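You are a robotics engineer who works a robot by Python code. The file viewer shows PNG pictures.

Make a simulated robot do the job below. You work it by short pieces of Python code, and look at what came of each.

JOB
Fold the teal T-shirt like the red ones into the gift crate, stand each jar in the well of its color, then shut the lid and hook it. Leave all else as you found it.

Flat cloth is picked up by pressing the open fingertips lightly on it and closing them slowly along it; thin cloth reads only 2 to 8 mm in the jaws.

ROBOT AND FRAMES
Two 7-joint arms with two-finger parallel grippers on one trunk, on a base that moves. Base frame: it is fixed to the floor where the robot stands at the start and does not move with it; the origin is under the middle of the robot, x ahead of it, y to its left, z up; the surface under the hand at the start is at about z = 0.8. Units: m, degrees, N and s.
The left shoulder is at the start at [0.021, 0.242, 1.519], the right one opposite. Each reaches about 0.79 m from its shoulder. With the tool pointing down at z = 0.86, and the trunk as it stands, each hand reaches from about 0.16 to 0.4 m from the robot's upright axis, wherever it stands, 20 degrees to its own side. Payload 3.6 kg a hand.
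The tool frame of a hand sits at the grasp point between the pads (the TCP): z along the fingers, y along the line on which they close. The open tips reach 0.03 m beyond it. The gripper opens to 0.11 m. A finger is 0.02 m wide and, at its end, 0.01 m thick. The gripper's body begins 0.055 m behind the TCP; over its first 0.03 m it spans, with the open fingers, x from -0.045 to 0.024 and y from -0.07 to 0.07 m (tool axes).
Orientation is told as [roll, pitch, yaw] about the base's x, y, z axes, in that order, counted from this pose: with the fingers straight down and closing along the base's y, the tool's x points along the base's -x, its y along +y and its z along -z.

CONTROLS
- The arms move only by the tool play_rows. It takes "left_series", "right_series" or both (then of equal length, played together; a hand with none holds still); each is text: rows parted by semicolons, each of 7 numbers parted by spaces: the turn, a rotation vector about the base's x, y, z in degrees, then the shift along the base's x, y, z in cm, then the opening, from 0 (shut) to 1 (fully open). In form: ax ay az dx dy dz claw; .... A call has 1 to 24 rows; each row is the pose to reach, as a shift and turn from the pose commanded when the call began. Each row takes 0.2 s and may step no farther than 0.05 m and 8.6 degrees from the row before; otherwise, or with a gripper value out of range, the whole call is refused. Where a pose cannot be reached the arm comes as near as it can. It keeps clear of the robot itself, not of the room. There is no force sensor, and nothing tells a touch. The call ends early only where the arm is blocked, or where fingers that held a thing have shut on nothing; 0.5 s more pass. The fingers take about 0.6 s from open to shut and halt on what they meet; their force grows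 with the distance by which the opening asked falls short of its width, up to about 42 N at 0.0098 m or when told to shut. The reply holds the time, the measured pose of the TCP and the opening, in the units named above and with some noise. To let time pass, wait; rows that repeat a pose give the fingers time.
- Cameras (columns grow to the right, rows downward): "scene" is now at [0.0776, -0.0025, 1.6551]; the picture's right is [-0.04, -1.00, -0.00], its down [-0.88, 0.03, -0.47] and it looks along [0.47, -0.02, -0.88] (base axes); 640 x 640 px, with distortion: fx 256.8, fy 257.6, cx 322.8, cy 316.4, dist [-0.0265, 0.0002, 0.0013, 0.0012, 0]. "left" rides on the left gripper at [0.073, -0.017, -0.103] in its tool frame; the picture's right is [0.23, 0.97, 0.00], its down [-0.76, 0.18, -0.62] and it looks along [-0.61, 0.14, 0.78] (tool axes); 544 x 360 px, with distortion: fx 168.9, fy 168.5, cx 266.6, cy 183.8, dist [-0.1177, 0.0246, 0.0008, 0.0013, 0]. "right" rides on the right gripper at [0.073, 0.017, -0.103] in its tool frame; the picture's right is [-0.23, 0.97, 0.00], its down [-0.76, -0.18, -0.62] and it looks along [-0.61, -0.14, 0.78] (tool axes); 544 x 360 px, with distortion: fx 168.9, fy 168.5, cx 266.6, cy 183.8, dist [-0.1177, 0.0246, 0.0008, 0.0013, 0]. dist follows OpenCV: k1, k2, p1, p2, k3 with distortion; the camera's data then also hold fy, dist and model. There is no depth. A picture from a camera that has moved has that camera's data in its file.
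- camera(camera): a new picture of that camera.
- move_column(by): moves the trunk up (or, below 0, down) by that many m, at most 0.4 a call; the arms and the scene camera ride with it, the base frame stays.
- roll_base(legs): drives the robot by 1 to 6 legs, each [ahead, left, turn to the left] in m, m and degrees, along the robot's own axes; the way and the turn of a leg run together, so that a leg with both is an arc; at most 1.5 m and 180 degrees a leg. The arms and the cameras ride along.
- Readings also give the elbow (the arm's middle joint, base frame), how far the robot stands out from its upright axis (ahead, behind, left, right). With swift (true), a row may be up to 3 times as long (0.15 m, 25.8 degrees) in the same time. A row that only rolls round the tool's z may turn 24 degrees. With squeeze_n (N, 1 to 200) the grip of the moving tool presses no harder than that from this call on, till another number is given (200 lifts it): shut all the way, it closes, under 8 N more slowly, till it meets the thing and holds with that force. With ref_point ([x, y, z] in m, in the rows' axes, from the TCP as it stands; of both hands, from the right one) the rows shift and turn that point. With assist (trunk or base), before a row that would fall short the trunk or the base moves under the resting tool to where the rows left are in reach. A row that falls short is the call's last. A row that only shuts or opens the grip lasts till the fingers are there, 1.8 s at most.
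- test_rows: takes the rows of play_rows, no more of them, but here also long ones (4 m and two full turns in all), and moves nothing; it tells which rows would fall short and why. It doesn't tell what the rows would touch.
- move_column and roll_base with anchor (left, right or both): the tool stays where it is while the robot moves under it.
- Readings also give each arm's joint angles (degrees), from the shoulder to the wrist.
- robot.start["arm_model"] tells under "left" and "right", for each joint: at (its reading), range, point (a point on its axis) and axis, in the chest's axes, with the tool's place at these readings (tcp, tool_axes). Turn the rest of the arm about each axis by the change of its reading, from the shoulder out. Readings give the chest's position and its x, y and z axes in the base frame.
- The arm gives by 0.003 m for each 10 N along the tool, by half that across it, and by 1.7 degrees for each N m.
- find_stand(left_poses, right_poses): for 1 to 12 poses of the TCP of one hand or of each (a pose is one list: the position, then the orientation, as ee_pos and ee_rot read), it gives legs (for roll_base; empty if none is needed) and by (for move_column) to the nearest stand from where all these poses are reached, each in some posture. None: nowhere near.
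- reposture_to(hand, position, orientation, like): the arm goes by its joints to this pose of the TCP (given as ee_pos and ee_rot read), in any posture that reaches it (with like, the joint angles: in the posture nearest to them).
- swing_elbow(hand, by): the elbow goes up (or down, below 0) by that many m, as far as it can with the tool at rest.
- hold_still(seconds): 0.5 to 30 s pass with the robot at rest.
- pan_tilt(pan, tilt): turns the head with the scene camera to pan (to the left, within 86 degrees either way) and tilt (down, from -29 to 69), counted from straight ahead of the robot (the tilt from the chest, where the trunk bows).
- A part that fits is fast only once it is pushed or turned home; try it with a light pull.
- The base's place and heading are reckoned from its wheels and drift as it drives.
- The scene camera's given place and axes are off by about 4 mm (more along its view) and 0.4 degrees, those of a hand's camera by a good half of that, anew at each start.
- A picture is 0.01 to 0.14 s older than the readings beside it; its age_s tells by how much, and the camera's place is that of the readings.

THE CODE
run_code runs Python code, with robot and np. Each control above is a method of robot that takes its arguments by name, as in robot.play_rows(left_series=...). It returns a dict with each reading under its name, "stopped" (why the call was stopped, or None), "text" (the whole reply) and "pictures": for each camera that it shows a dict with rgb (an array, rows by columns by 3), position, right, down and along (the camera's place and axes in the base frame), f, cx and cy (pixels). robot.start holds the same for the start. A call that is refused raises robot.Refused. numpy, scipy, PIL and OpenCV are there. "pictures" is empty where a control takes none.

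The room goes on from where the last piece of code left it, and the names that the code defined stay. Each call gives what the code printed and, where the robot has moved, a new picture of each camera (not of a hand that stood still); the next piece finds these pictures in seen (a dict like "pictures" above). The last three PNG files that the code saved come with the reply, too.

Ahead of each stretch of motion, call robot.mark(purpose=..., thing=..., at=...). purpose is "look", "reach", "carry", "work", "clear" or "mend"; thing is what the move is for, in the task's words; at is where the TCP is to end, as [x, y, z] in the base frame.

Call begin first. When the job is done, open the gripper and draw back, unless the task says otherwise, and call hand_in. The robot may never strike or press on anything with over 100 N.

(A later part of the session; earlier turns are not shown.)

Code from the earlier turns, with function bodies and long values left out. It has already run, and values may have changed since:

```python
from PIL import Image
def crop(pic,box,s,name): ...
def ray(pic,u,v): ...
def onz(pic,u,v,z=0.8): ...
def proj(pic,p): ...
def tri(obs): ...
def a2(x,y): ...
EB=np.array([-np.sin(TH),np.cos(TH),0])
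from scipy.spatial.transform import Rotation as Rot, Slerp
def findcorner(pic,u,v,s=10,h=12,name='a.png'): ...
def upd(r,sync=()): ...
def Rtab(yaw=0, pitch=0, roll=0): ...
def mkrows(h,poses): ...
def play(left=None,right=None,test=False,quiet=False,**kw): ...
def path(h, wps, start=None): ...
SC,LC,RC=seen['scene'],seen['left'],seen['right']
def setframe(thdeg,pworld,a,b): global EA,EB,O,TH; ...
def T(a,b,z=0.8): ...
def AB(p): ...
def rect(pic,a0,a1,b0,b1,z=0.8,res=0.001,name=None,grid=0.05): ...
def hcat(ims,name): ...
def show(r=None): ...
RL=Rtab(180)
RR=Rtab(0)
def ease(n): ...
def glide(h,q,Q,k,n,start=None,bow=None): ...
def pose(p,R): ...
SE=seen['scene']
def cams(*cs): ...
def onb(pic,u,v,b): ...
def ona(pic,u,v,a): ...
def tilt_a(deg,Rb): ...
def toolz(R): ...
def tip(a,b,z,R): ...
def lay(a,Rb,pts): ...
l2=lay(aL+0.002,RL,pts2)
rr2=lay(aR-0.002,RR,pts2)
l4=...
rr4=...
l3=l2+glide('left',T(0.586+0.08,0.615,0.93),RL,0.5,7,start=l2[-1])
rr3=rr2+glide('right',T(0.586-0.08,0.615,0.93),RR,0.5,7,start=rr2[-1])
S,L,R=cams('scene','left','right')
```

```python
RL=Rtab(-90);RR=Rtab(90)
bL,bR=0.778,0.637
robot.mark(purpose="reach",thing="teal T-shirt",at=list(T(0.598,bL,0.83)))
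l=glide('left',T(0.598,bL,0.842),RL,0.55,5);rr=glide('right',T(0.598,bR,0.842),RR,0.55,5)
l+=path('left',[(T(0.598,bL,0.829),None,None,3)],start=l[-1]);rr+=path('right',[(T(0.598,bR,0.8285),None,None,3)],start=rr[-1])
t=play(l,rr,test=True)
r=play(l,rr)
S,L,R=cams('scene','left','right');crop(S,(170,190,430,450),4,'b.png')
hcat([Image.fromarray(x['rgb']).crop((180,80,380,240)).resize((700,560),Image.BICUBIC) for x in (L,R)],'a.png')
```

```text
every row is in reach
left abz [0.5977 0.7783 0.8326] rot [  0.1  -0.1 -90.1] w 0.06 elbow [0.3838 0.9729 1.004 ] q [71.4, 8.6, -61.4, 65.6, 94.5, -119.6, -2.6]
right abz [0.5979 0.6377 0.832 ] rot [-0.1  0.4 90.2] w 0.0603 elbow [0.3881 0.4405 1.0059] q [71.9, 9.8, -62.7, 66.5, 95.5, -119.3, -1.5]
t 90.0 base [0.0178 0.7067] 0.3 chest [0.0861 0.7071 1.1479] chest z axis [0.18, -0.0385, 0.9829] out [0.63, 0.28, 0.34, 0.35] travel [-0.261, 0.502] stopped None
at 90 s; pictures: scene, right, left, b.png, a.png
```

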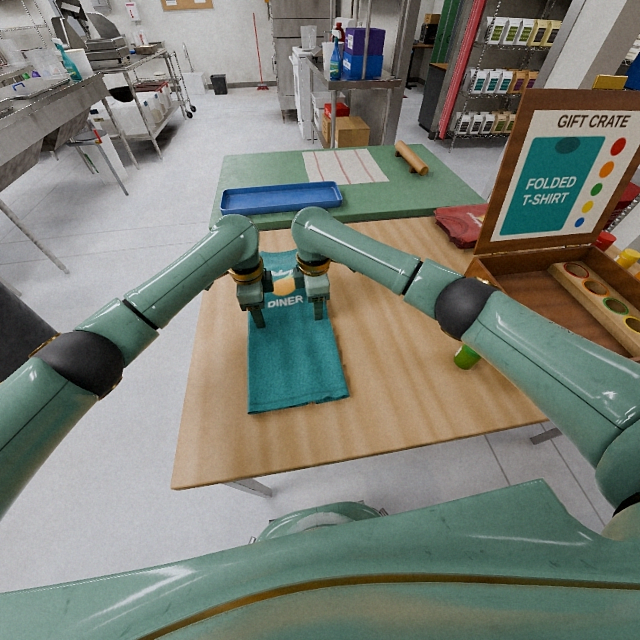

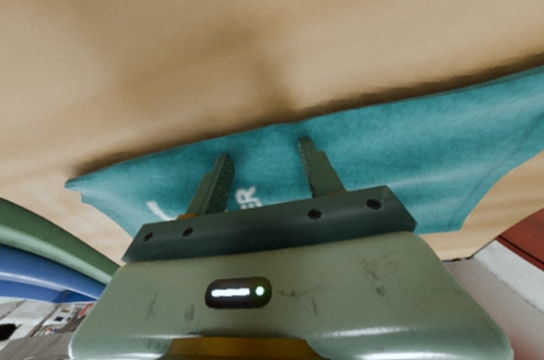

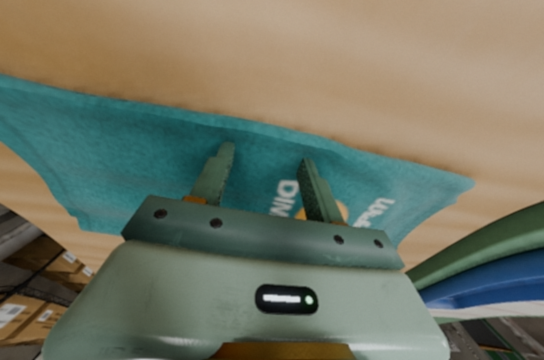

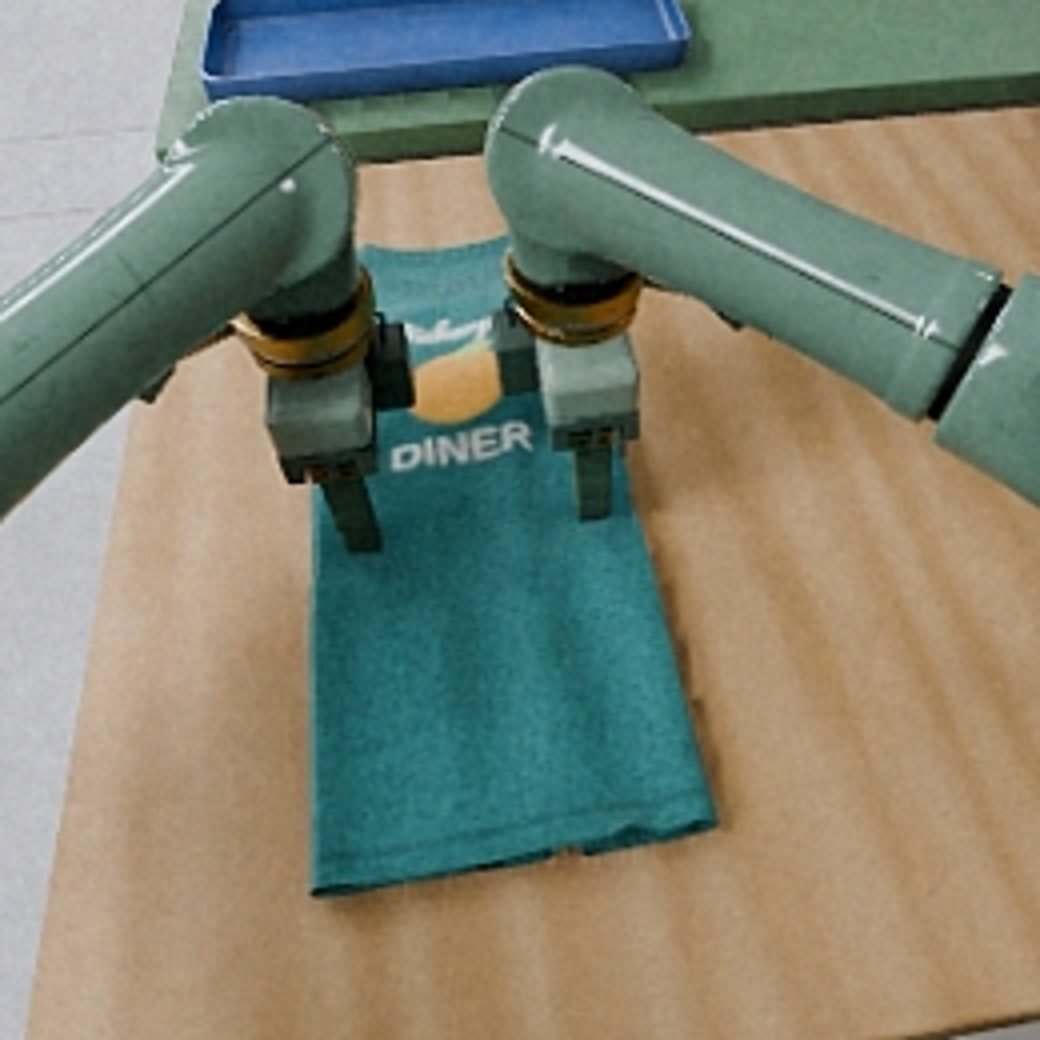

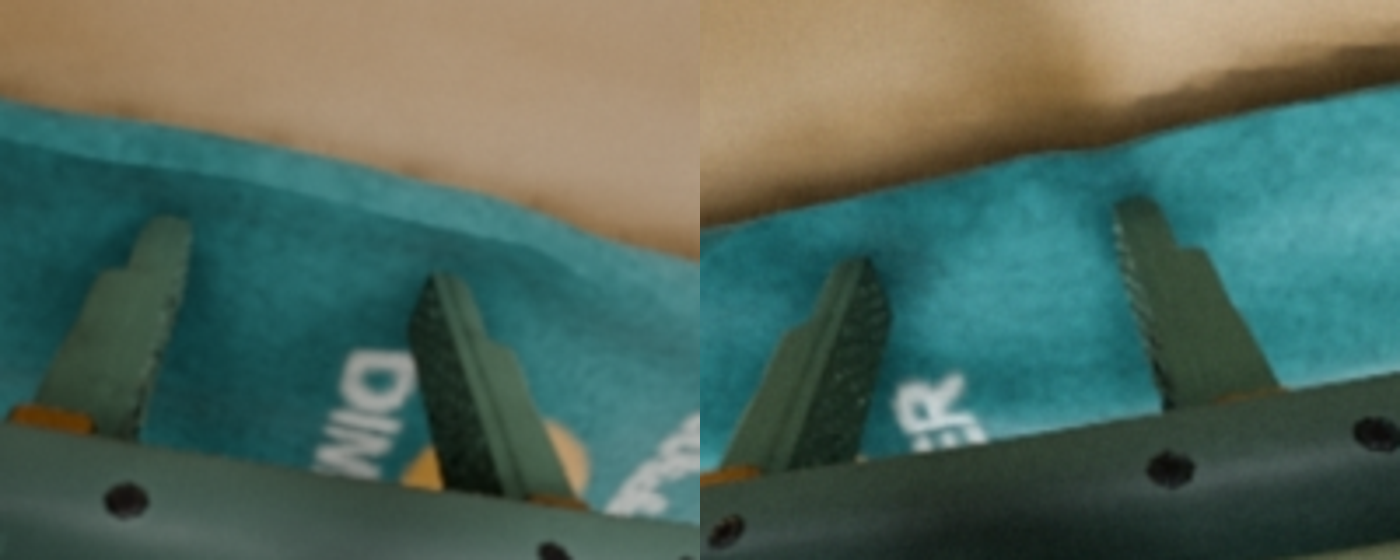

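```python
robot.mark(purpose="work",thing="teal T-shirt",at=list(T(0.598,bL,0.88)))
l=path('left',[(T(0.598,bL,0.8297),None,0.49,1),(T(0.598,bL,0.8302),None,0.0,8),(T(0.598,bL,0.885),None,0,4)])
rr=path('right',[(T(0.598,bR,0.8292),None,0.49,1),(T(0.598,bR,0.8297),None,0.0,8),(T(0.598,bR,0.885),None,0,4)])
r=play(l,rr)
S,L,R=cams('scene','left','right');crop(S,(170,190,430,450),4,'b.png')
hcat([Image.fromarray(x['rgb']).crop((160,70,380,246)).resize((700,560),Image.BICUBIC) for x in (L,R)],'a.png')
```

```text
left abz [0.5982 0.7789 0.8848] rot [  0.1  -0.3 -89.9] w 0.0072 elbow [0.3943 0.9816 1.03  ] q [76.6, 10.2, -61.7, 69.8, 104.4, -127.3, 5.2]
right abz [0.5982 0.6374 0.8853] rot [-0.1  0.2 89.8] w 0.0078 elbow [0.3994 0.4316 1.0329] q [77.3, 11.4, -63.1, 70.8, 105.4, -126.8, 6.4]
t 95.0 base [0.0177 0.7067] 0.3 chest [0.0875 0.7071 1.1477] chest z axis [0.1814, -0.0388, 0.9826] out [0.63, 0.28, 0.35, 0.35] travel [-0.261, 0.502] stopped None
at 95 s; pictures: scene, right, left, b.png, a.png
```

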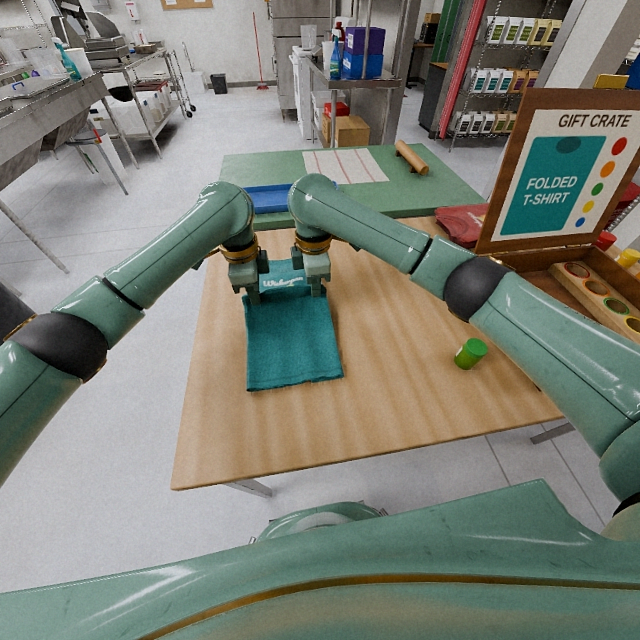

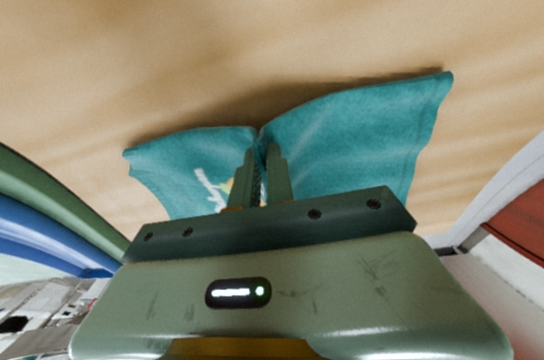

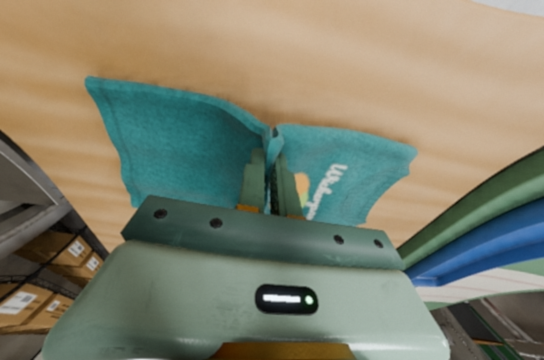

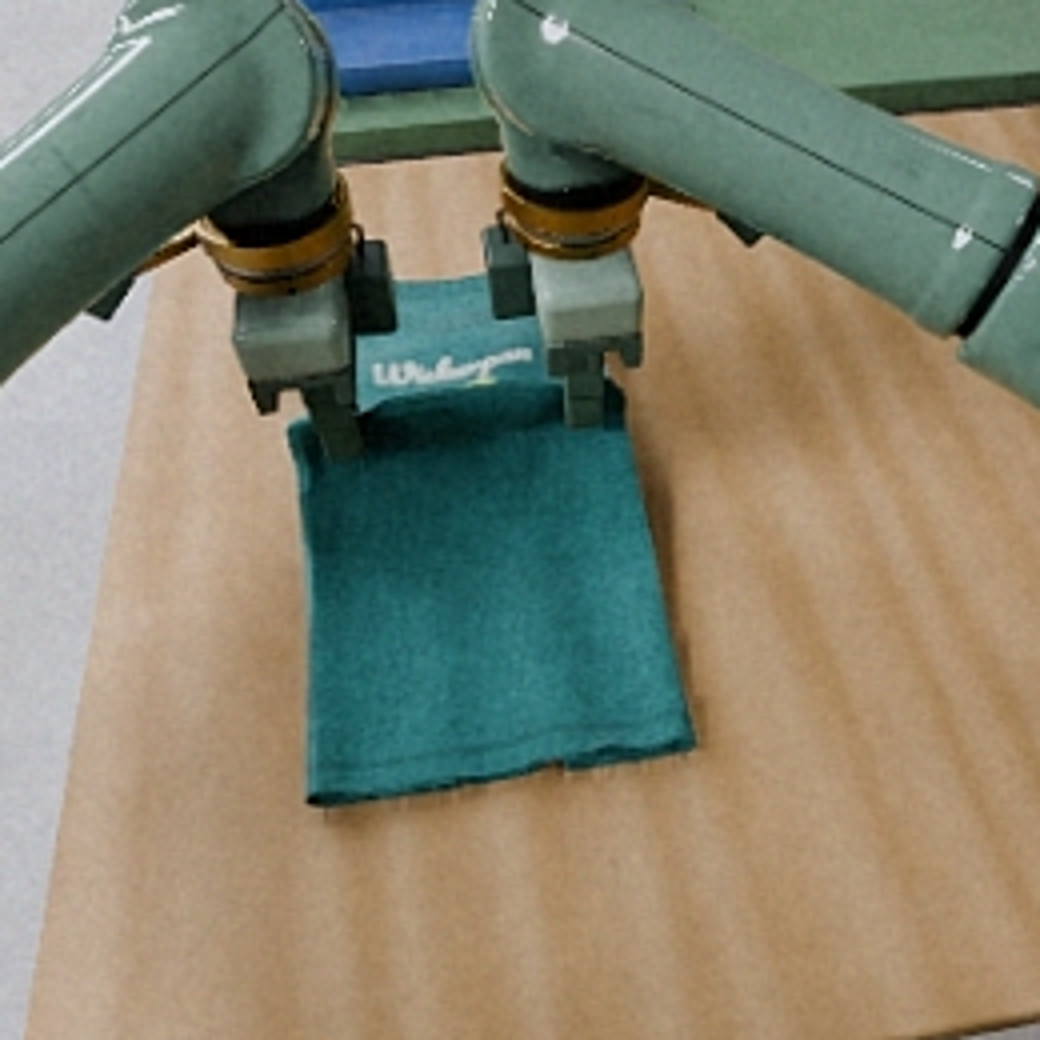

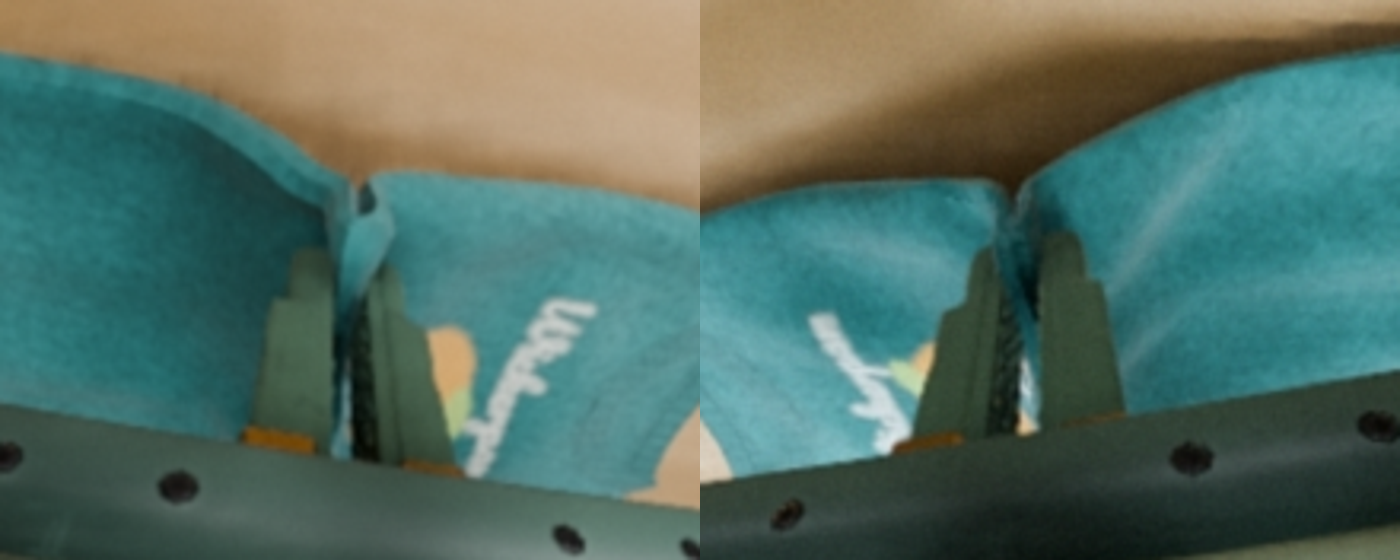

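```python
show()
robot.mark(purpose="work",thing="teal T-shirt",at=list(T(0.57,bL,1.18)))
l=glide('left',T(0.57,bL+0.001,1.18),None,0,15);rr=glide('right',T(0.57,bR-0.001,1.18),None,0,15)
t=play(l,rr,test=True)
if 'every row' in t['text']:
    r=play(l,rr)
    S,L,R=cams('scene','left','right');crop(S,(150,60,450,400),3.5,'b.png')
    hcat([Image.fromarray(x['rgb']).crop((180,60,380,220)).resize((700,560),Image.BICUBIC) for x in (L,R)],'a.png')
```

```text
left abz [0.5982 0.7789 0.8848] rot [  0.1  -0.3 -89.9] w 0.0072 elbow [0.3943 0.9816 1.03  ] q [76.6, 10.2, -61.7, 69.8, 104.4, -127.3, 5.2]
right abz [0.5982 0.6374 0.8853] rot [-0.1  0.2 89.8] w 0.0078 elbow [0.3994 0.4316 1.0329] q [77.3, 11.4, -63.1, 70.8, 105.4, -126.8, 6.4]
t 95.0 base [0.0177 0.7067] 0.3 chest [0.0875 0.7071 1.1477] chest z axis [0.1814, -0.0388, 0.9826] out [0.63, 0.28, 0.35, 0.35] travel [-0.261, 0.502] stopped None
every row is in reach
left abz [0.5702 0.7796 1.1793] rot [  0.1   0.  -89.9] w 0.0072 elbow [0.394  0.9824 1.2598] q [121.5, 11.0, -80.3, 62.5, 159.8, -144.2, 22.5]
right abz [0.5698 0.6368 1.1802] rot [-0.1  0.  89.8] w 0.0078 elbow [0.3954 0.4306 1.2639] q [122.3, 12.1, -81.7, 63.6, 160.2, -142.9, 22.3]
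t 98.6 base [0.0178 0.7067] 0.3 chest [0.0873 0.707  1.1479] chest z axis [0.1811, -0.0389, 0.9827] out [0.6, 0.28, 0.34, 0.35] travel [-0.261, 0.502] stopped None
at 99 s; pictures: scene, right, left, b.png, a.png
```

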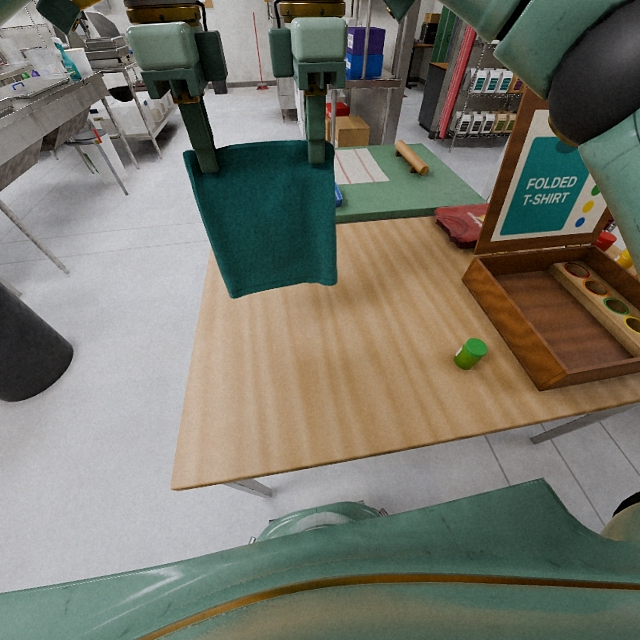

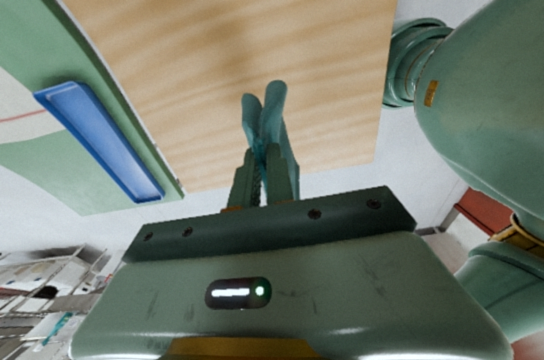

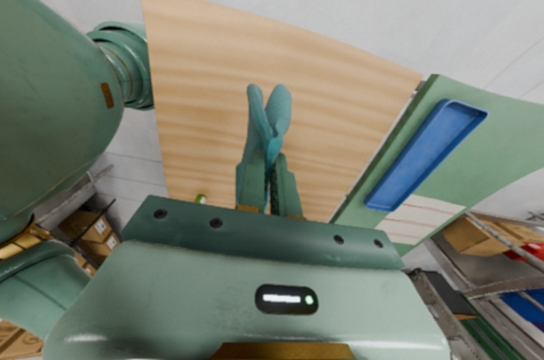

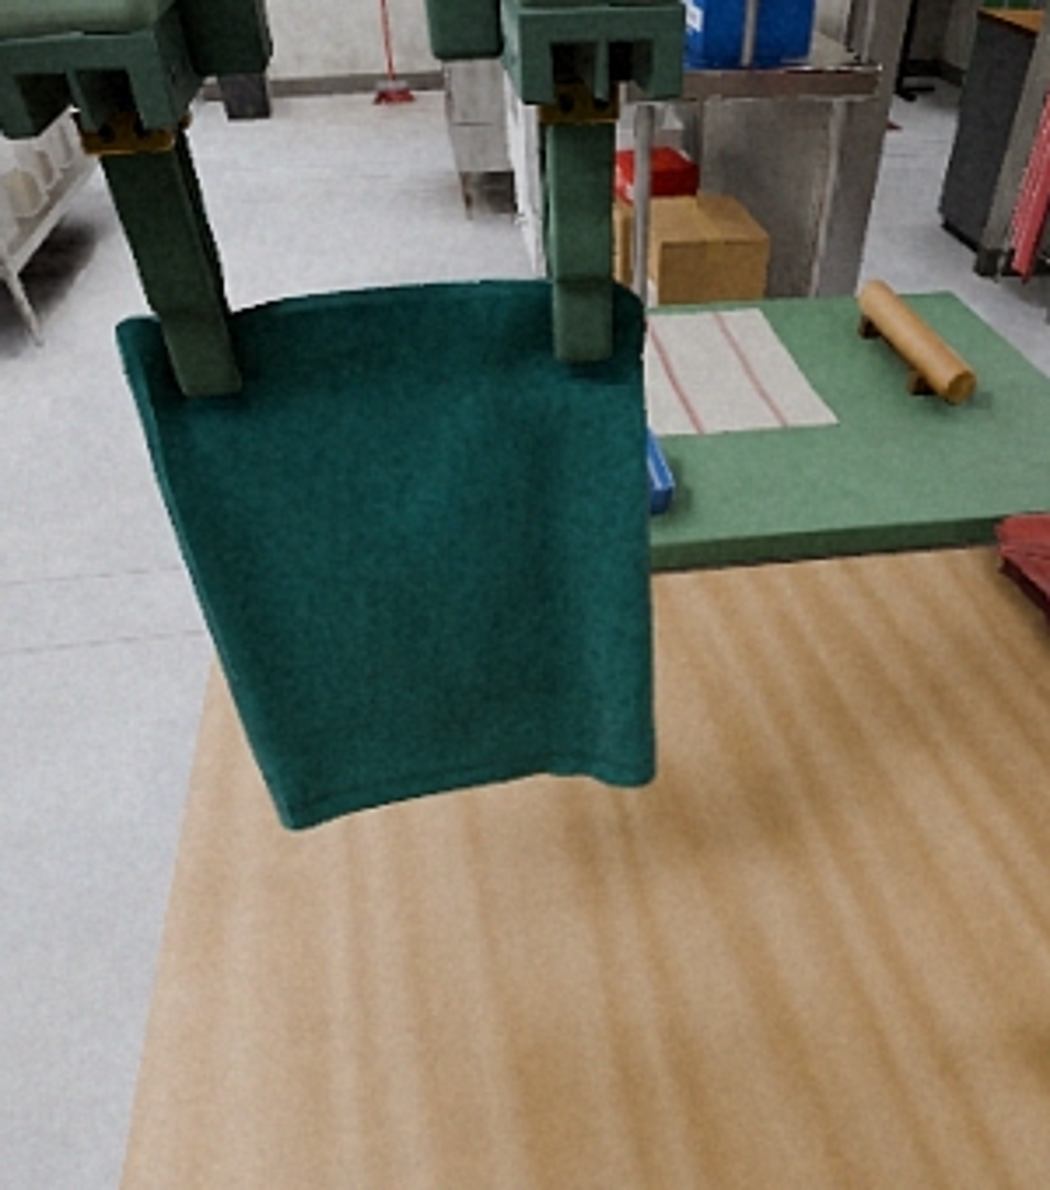

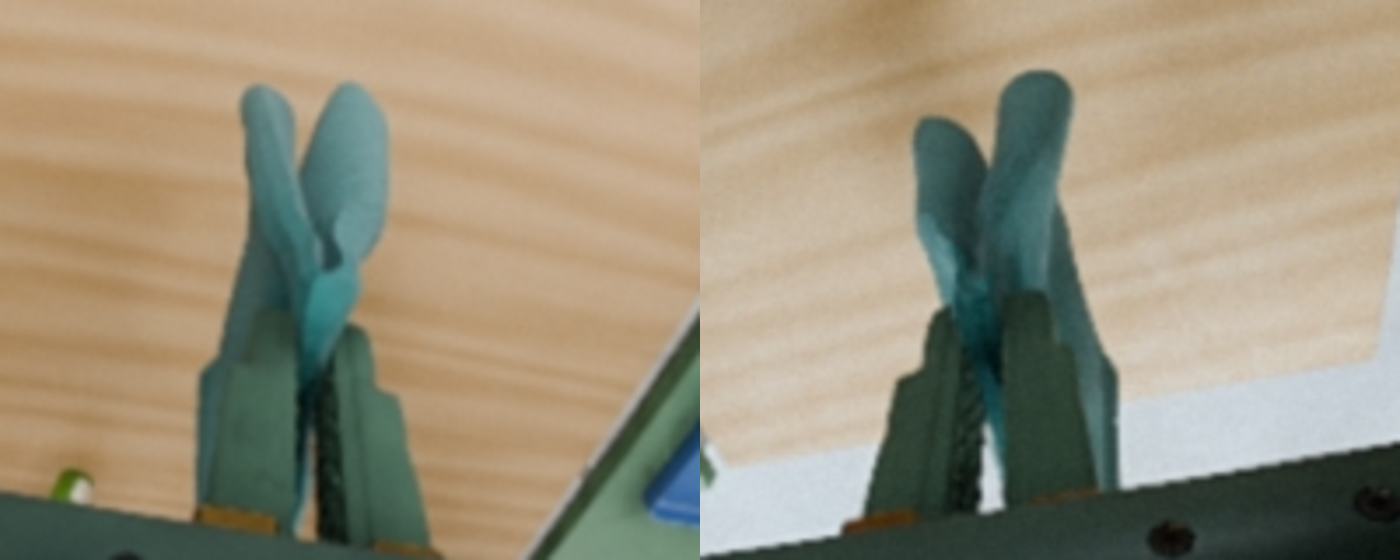

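```python
SF=S
crop(SF,(450,220,640,410),6,'a.png')
crop(SE,(180,40,380,250),6,'b.png')
print('hem bottom',ona(SF,233,297,0.55),ona(SF,335,284,0.55))
```

```text
hem bottom [0.55   0.8111 0.9239] [0.55   0.6094 0.9252]
at 99 s; pictures: a.png, b.png
```

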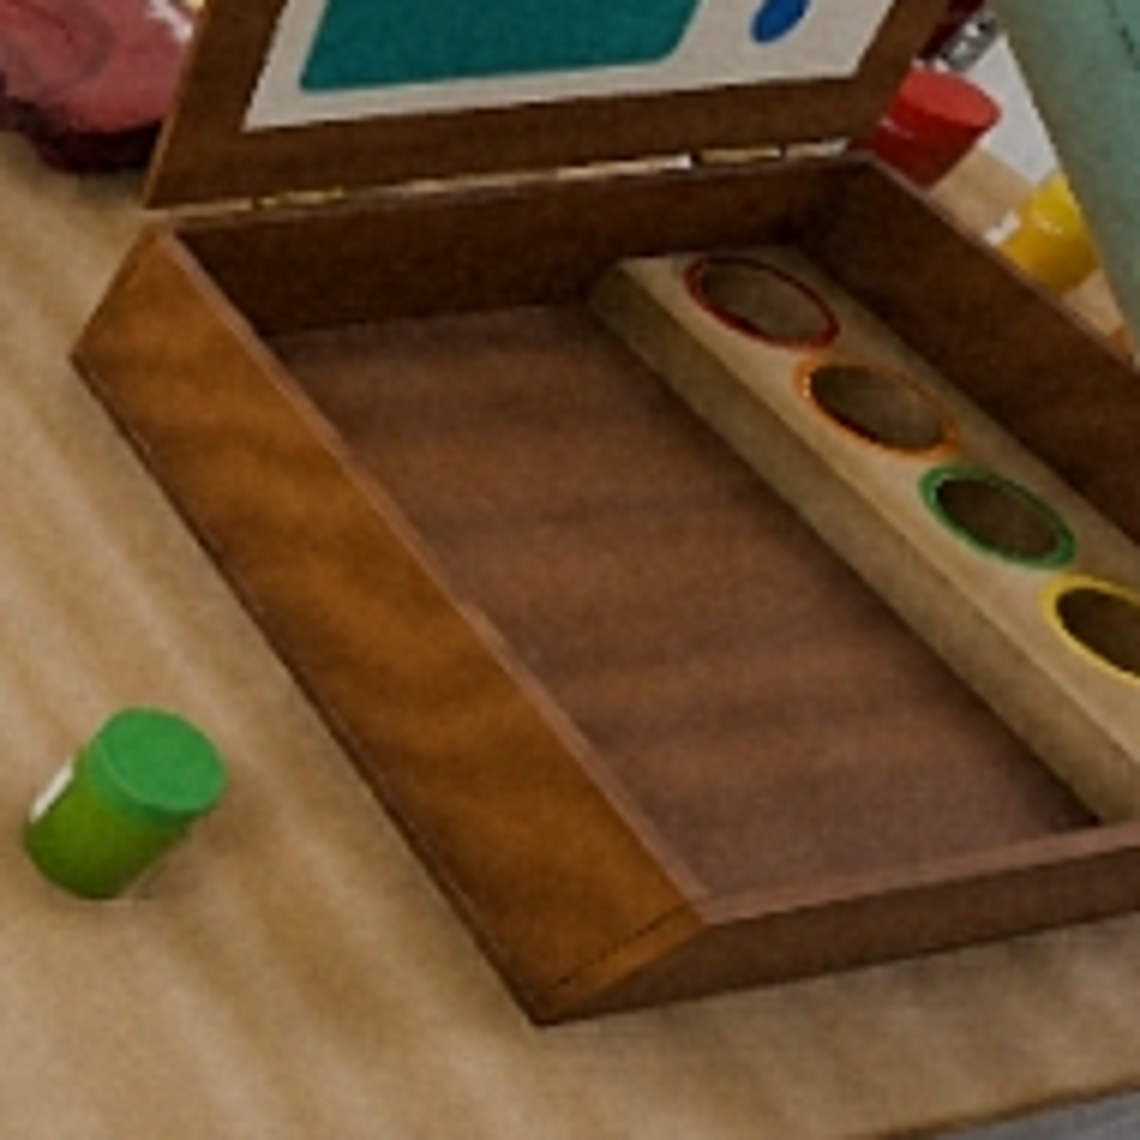

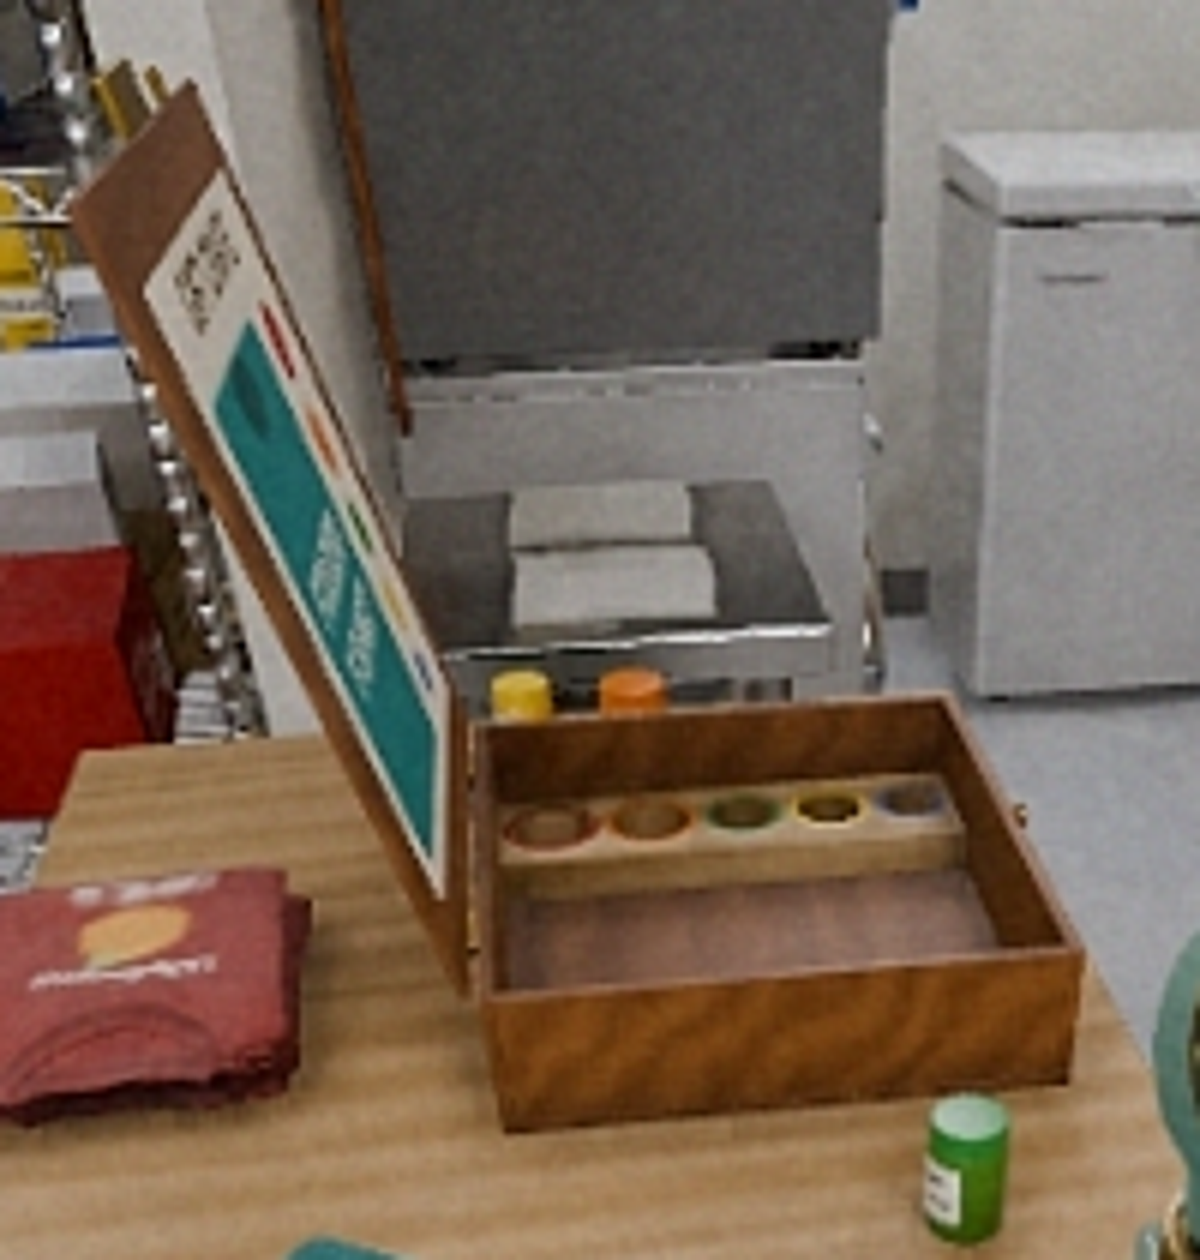

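```python
f=lambda x,y:(450+x/6-.5,220+y/6-.5)
e=lambda x,y:(180+x/6-.5,40+y/6-.5)
NL=AB(onz(SF,*f(538,1025),0.8));FL=AB(onz(SF,*f(73,357),0.8));print('NL',NL,'FL',FL)
print('NLtop',onb(SF,*f(706,925),NL[1]),'FLtop',onb(SF,*f(150,228),FL[1]))
print('side NL',AB(onz(SE,*e(1068,1083),0.8)),'FL',AB(onz(SE,*e(505,1132),0.8)))
b0=AB(onz(SE,*e(1068,1083),0.8))[1]
print('side NLtop',onb(SE,*e(1086,953),b0),'FLtop',onb(SE,*e(480,1000),b0),'lid top',onb(SE,*e(72,212),b0),onb(SE,*e(82,205),b0),'lid bot',onb(SE,*e(465,995),b0))
print('lid top front view',onb(SF,527,88,NL[1]))
for z in(0.88,0.885): print('FRtop',AB(onz(SF,*f(868,148),z)),AB(onz(SE,*e(477,720),z)),'NRtop',AB(onz(SE,*e(950,692),z)))
for z in(0.805,0.81): print('floor far-right',AB(onz(SF,*f(588,302),z)),'near',AB(onz(SF,*f(1100,822),z)))
for z in(0.835,0.84): print('block',AB(onz(SF,*f(620,262),z)),'red',AB(onz(SF,*f(762,301),z)),'or',AB(onz(SF,*f(878,405),z)),'gr',AB(onz(SF,*f(998,515),z)))
print('green jar',AB(onz(SF,*f(92,840),0.8)),AB(onz(SF,*f(160,760),0.865)))
```

```text
NL [0.3113 0.2321 0.8   ] FL [0.6342 0.2312 0.8   ]
NLtop [0.3112 0.2321 0.8763] FLtop [0.633  0.2312 0.876 ]
side NL [0.3184 0.2261 0.8   ] FL [0.6412 0.2202 0.8   ]
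side NLtop [0.3168 0.2261 0.8775] FLtop [0.6399 0.2261 0.8812] lid top [0.729  0.2261 1.1933] [0.7249 0.2261 1.195 ] lid bot [0.647  0.2261 0.8847]
lid top front view [0.7206 0.2321 1.1942]
FRtop [ 0.631  -0.1259  0.88  ] [ 0.6375 -0.1419  0.88  ] NRtop [ 0.3174 -0.1318  0.88  ]
FRtop [ 0.6256 -0.1159  0.885 ] [ 0.6367 -0.1281  0.885 ] NRtop [ 0.3205 -0.1181  0.885 ]
floor far-right [ 0.6254 -0.0314  0.805 ] near [ 0.341  -0.0288  0.805 ]
floor far-right [ 0.6209 -0.0239  0.81  ] near [ 0.3395 -0.0214  0.81  ]
block [ 0.6207 -0.0214  0.835 ] red [ 0.5869 -0.0691  0.835 ] or [ 0.521  -0.0696  0.835 ] gr [ 0.459  -0.0695  0.835 ]
block [ 0.616  -0.0136  0.84  ] red [ 0.5825 -0.0607  0.84  ] or [ 0.5174 -0.0612  0.84  ] gr [ 0.4561 -0.0611  0.84  ]
green jar [0.402  0.3477 0.8   ] [0.3974 0.3569 0.865 ]
at 99 s; pictures: none, as the robot has not moved
```

```python
robot.mark(purpose="carry",thing="teal T-shirt",at=list(T(0.57,0.168,1.18)))
r=upd(robot.roll_base(legs=[[0,-0.61,0]]),('left','right'));show()
S,L,R=cams('scene','left','right');crop(S,(120,60,520,460),3,'b.png')
hcat([rect(S,0.25,0.7,-0.2,0.3,z=0.878),rect(L,0.25,0.7,-0.1,0.35,z=0.878),rect(R,0.25,0.7,-0.2,0.25,z=0.878)],'a.png')
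```

```text
left abz [0.576  0.164  1.1797] rot [  0.1   0.  -90. ] w 0.0072 elbow [0.3998 0.3682 1.26  ] q [121.5, 11.0, -80.3, 62.6, 159.9, -144.2, 22.5]
right abz [0.5757 0.021  1.1798] rot [-0.1 -0.1 89.7] w 0.0078 elbow [ 0.4015 -0.1835  1.263 ] q [122.3, 12.1, -81.7, 63.7, 160.1, -142.8, 22.3]
t 102.8 base [0.0261 0.0936] 0.5 chest [0.0931 0.0923 1.1477] chest z axis [0.1808, -0.0401, 0.9827] out [0.6, 0.28, 0.34, 0.35] travel [-0.261, 0.502] stopped None
at 103 s; pictures: scene, right, left, b.png, a.png
```

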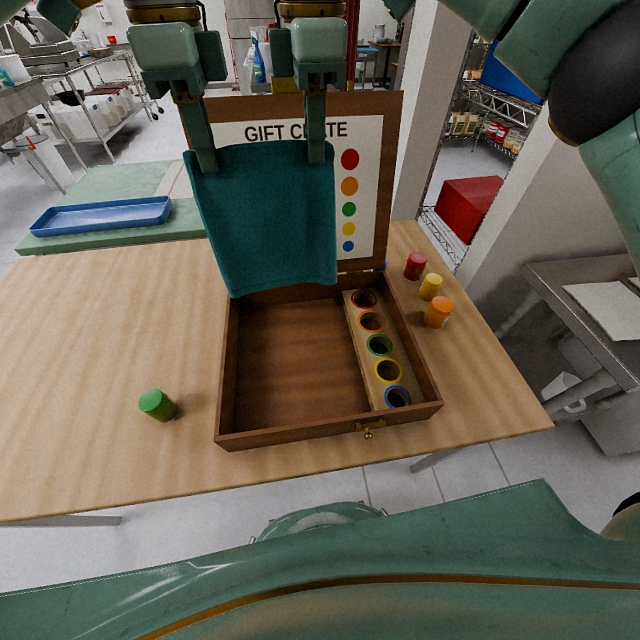

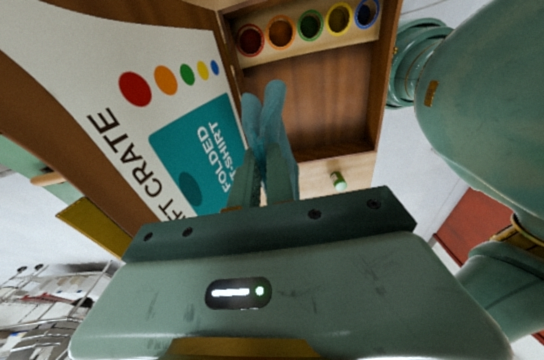

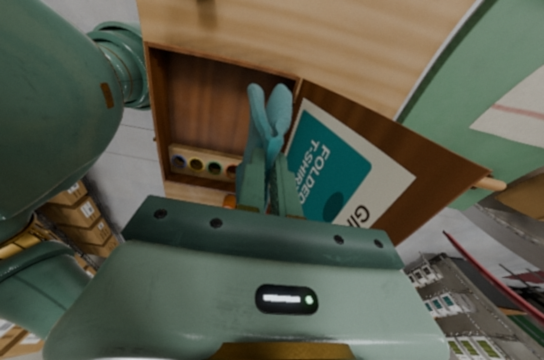

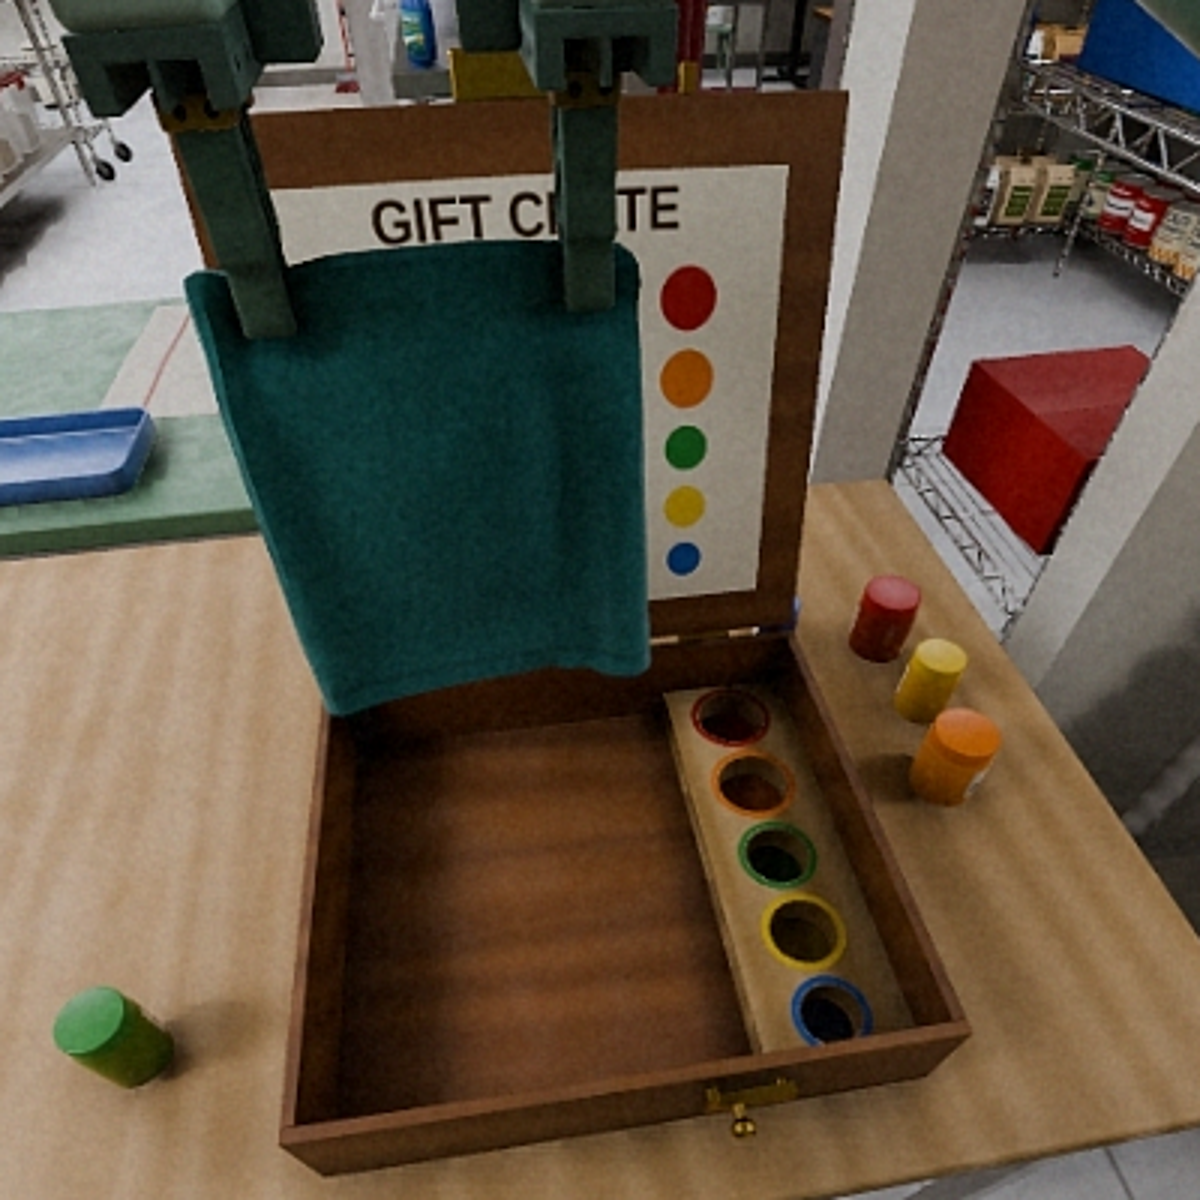

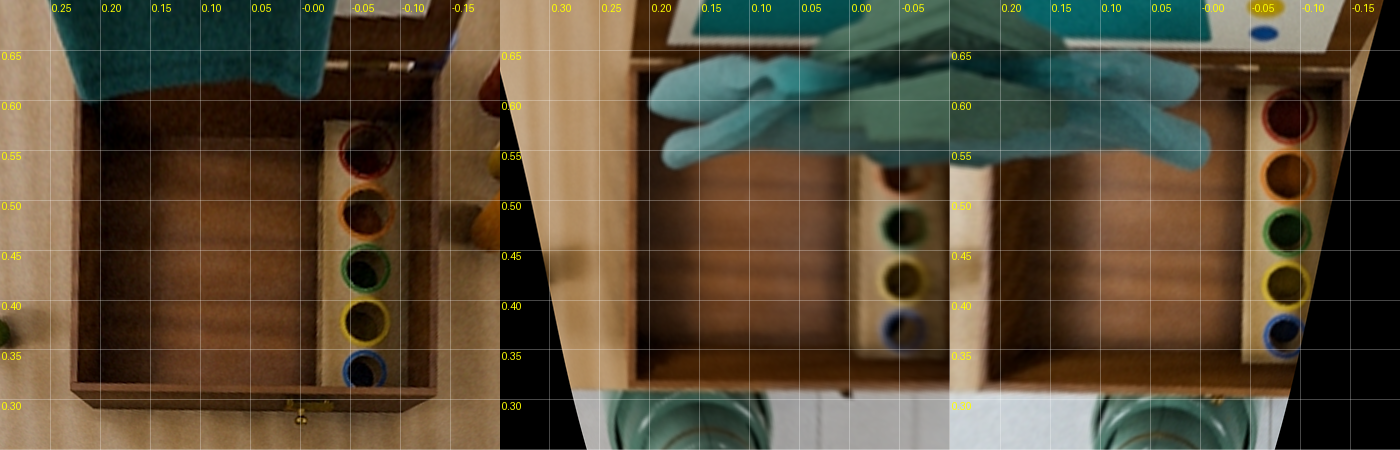

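```python
SG=S;LG=L;RG=R
def layA(b,Rb,pts):
    out=[]
    for p in pts:
        a,z,t=p[:3];R=Rot.from_rotvec(EB*np.radians(t))*Rb   # t<0: fingers lean forward
        out.append((tip(a,b,z,R),R,p[3] if len(p)>3 else 0))
    return out
RL=Rtab(-90.5);RR=Rtab(89.5)
bL,bR=0.162,0.019
robot.mark(purpose="carry",thing="teal T-shirt",at=list(T(0.37,bL,0.86)))
pts=[[0.574,1.143,0],[0.572,1.128,0],[0.572,1.11,0],[0.577,1.093,0],[0.587,1.078,0],[0.598,1.065,0],[0.605,1.053,0],[0.607,1.043,0],[0.605,1.035,0]]
l=layA(bL,RL,pts);rr=layA(bR,RR,pts)
key=np.array([[0,0.605,1.035,0],[2,0.585,1.018,0],[7,0.50,0.945,-2],[11,0.428,0.885,-6],[14,0.385,0.85,-9],[16,0.369,0.835,-10]])
pts2=[[np.interp(i,key[:,0],key[:,j]) for j in(1,2,3)] for i in range(1,17)]
l2=layA(bL,RL,pts2);rr2=layA(bR,RR,pts2)
t=play(l+l2[1:],rr+rr2[1:],test=True)
if 'every row' in t['text']:
    r=play(l,rr)
    S,L,R=cams('scene','left','right');crop(S,(170,130,470,460),3.5,'b.png')
    hcat([Image.fromarray(x['rgb']).crop((180,40,380,200)).resize((700,560),Image.BICUBIC) for x in (L,R)],'a.png')
```

```text
every row is in reach
left abz [0.6052 0.1642 1.0647] rot [  0.    0.  -90.5] w 0.0072 elbow [0.4192 0.3756 1.1859] q [107.0, 12.1, -78.9, 66.3, 138.3, -130.7, 11.7]
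right abz [0.605  0.0216 1.0651] rot [ 0.   0.  89.6] w 0.0078 elbow [ 0.4214 -0.1904  1.181 ] q [105.9, 13.4, -77.0, 67.7, 138.5, -133.0, 14.6]
t 105.8 base [0.0261 0.0941] 0.5 chest [0.0928 0.0943 1.1489] chest z axis [0.1803, -0.0388, 0.9829] out [0.64, 0.28, 0.35, 0.36] travel [-0.261, 0.502] stopped None
at 106 s; pictures: scene, right, left, b.png, a.png
```

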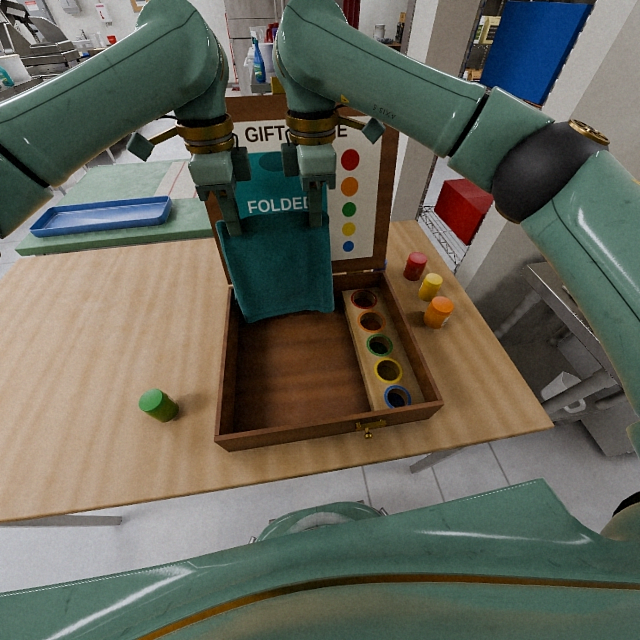

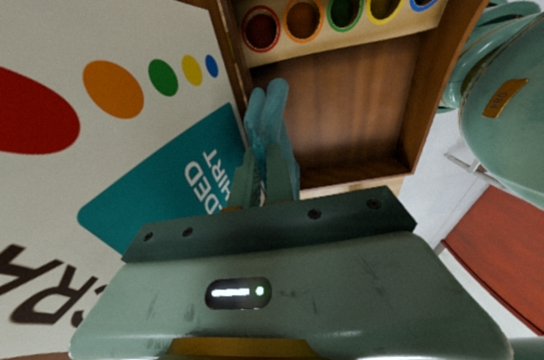

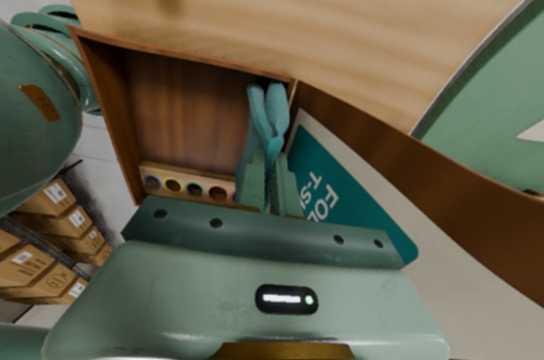

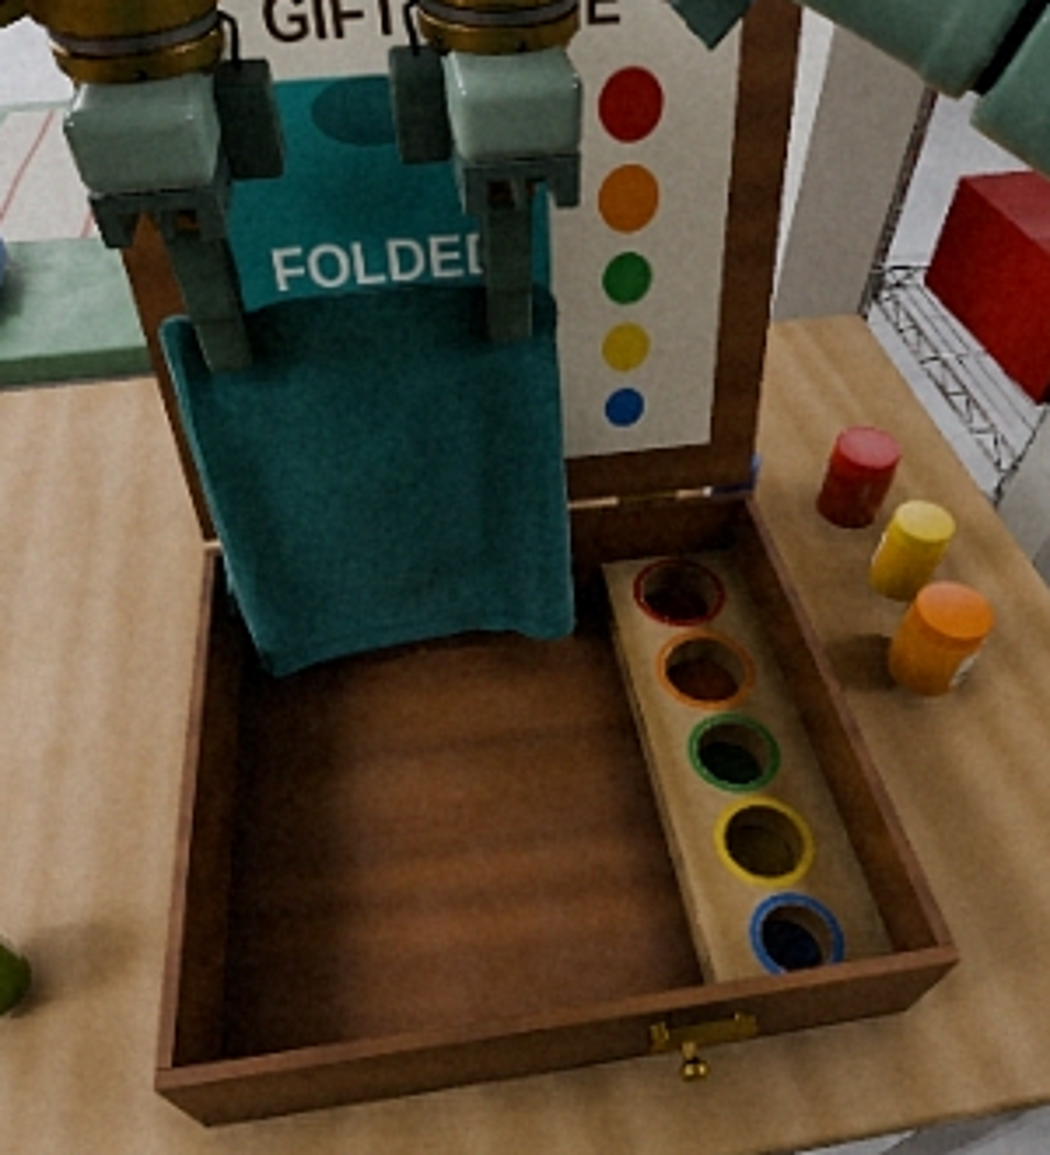

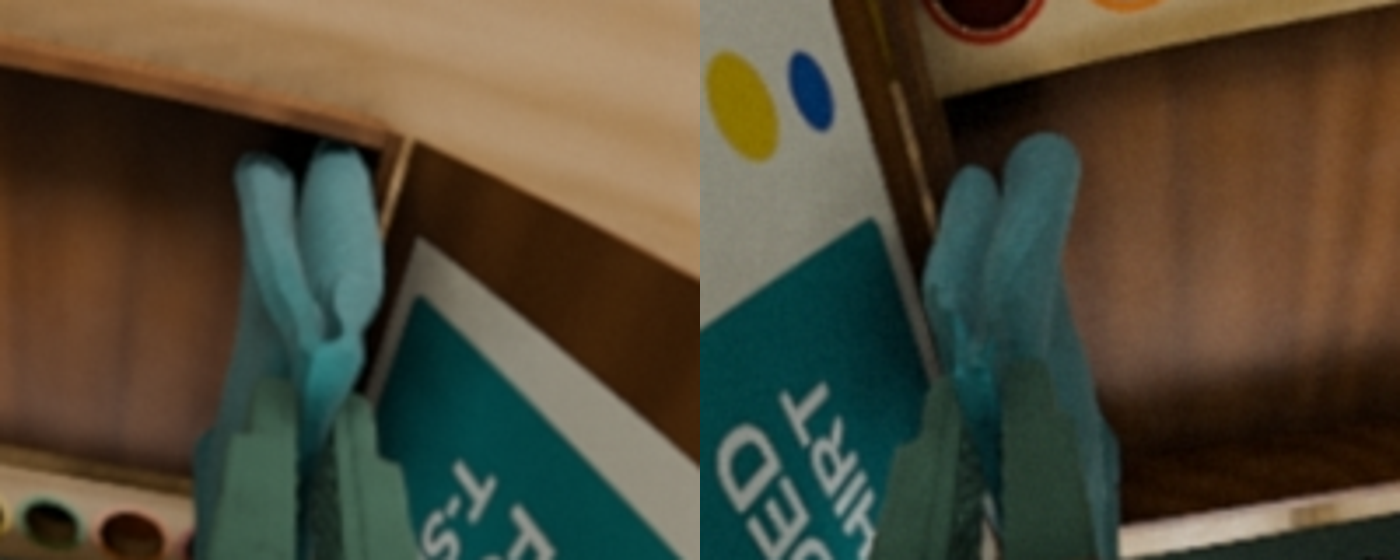

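```python
print(AB(onz(S,248.5,322.5,0.81)),AB(onz(S,328,312,0.81)),AB(onz(S,305,309.5,0.81)))
key=np.array([[0,0.605,1.035,0],[2,0.578,1.026,0],[4,0.542,1.006,0],[6,0.503,0.976,-1],[10,0.433,0.910,-5],[13,0.388,0.862,-8],[15,0.371,0.843,-9],[16,0.367,0.835,-9]])
pts2=[[np.interp(i,key[:,0],key[:,j]) for j in(1,2,3)] for i in range(1,17)]
l2=layA(bL+0.001,RL,pts2);rr2=layA(bR+0.001,RR,pts2)
t=play(l2,rr2,test=True)
if 'every row' in t['text']:
    r=play(l2,rr2)
    S,L,R=cams('scene','left','right');crop(S,(170,200,470,480),4,'b.png')
    hcat([Image.fromarray(x['rgb']).crop((100,40,420,240)).resize((720,450),Image.BICUBIC) for x in (L,R)],'a.png')
```

```text
[0.5789 0.1935 0.81  ] [0.5786 0.0038 0.81  ] [0.5956 0.0577 0.81  ]
every row is in reach
left abz [0.3619 0.1653 0.8648] rot [  9.    0.2 -90.3] w 0.0072 elbow [0.3905 0.4479 1.059 ] q [84.4, 25.9, -95.7, 132.9, 100.0, -114.6, 54.6]
right abz [0.3621 0.0224 0.8649] rot [-8.8 -0.1 89.5] w 0.0078 elbow [ 0.388  -0.2613  1.045 ] q [81.2, 27.0, -92.7, 133.5, 100.8, -118.3, 56.3]
t 109.7 base [0.0261 0.0941] 0.5 chest [0.0935 0.0941 1.1473] chest z axis [0.1816, -0.0391, 0.9826] out [0.44, 0.28, 0.41, 0.42] travel [-0.261, 0.502] stopped None
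at 110 s; pictures: scene, right, left, b.png, a.png
```

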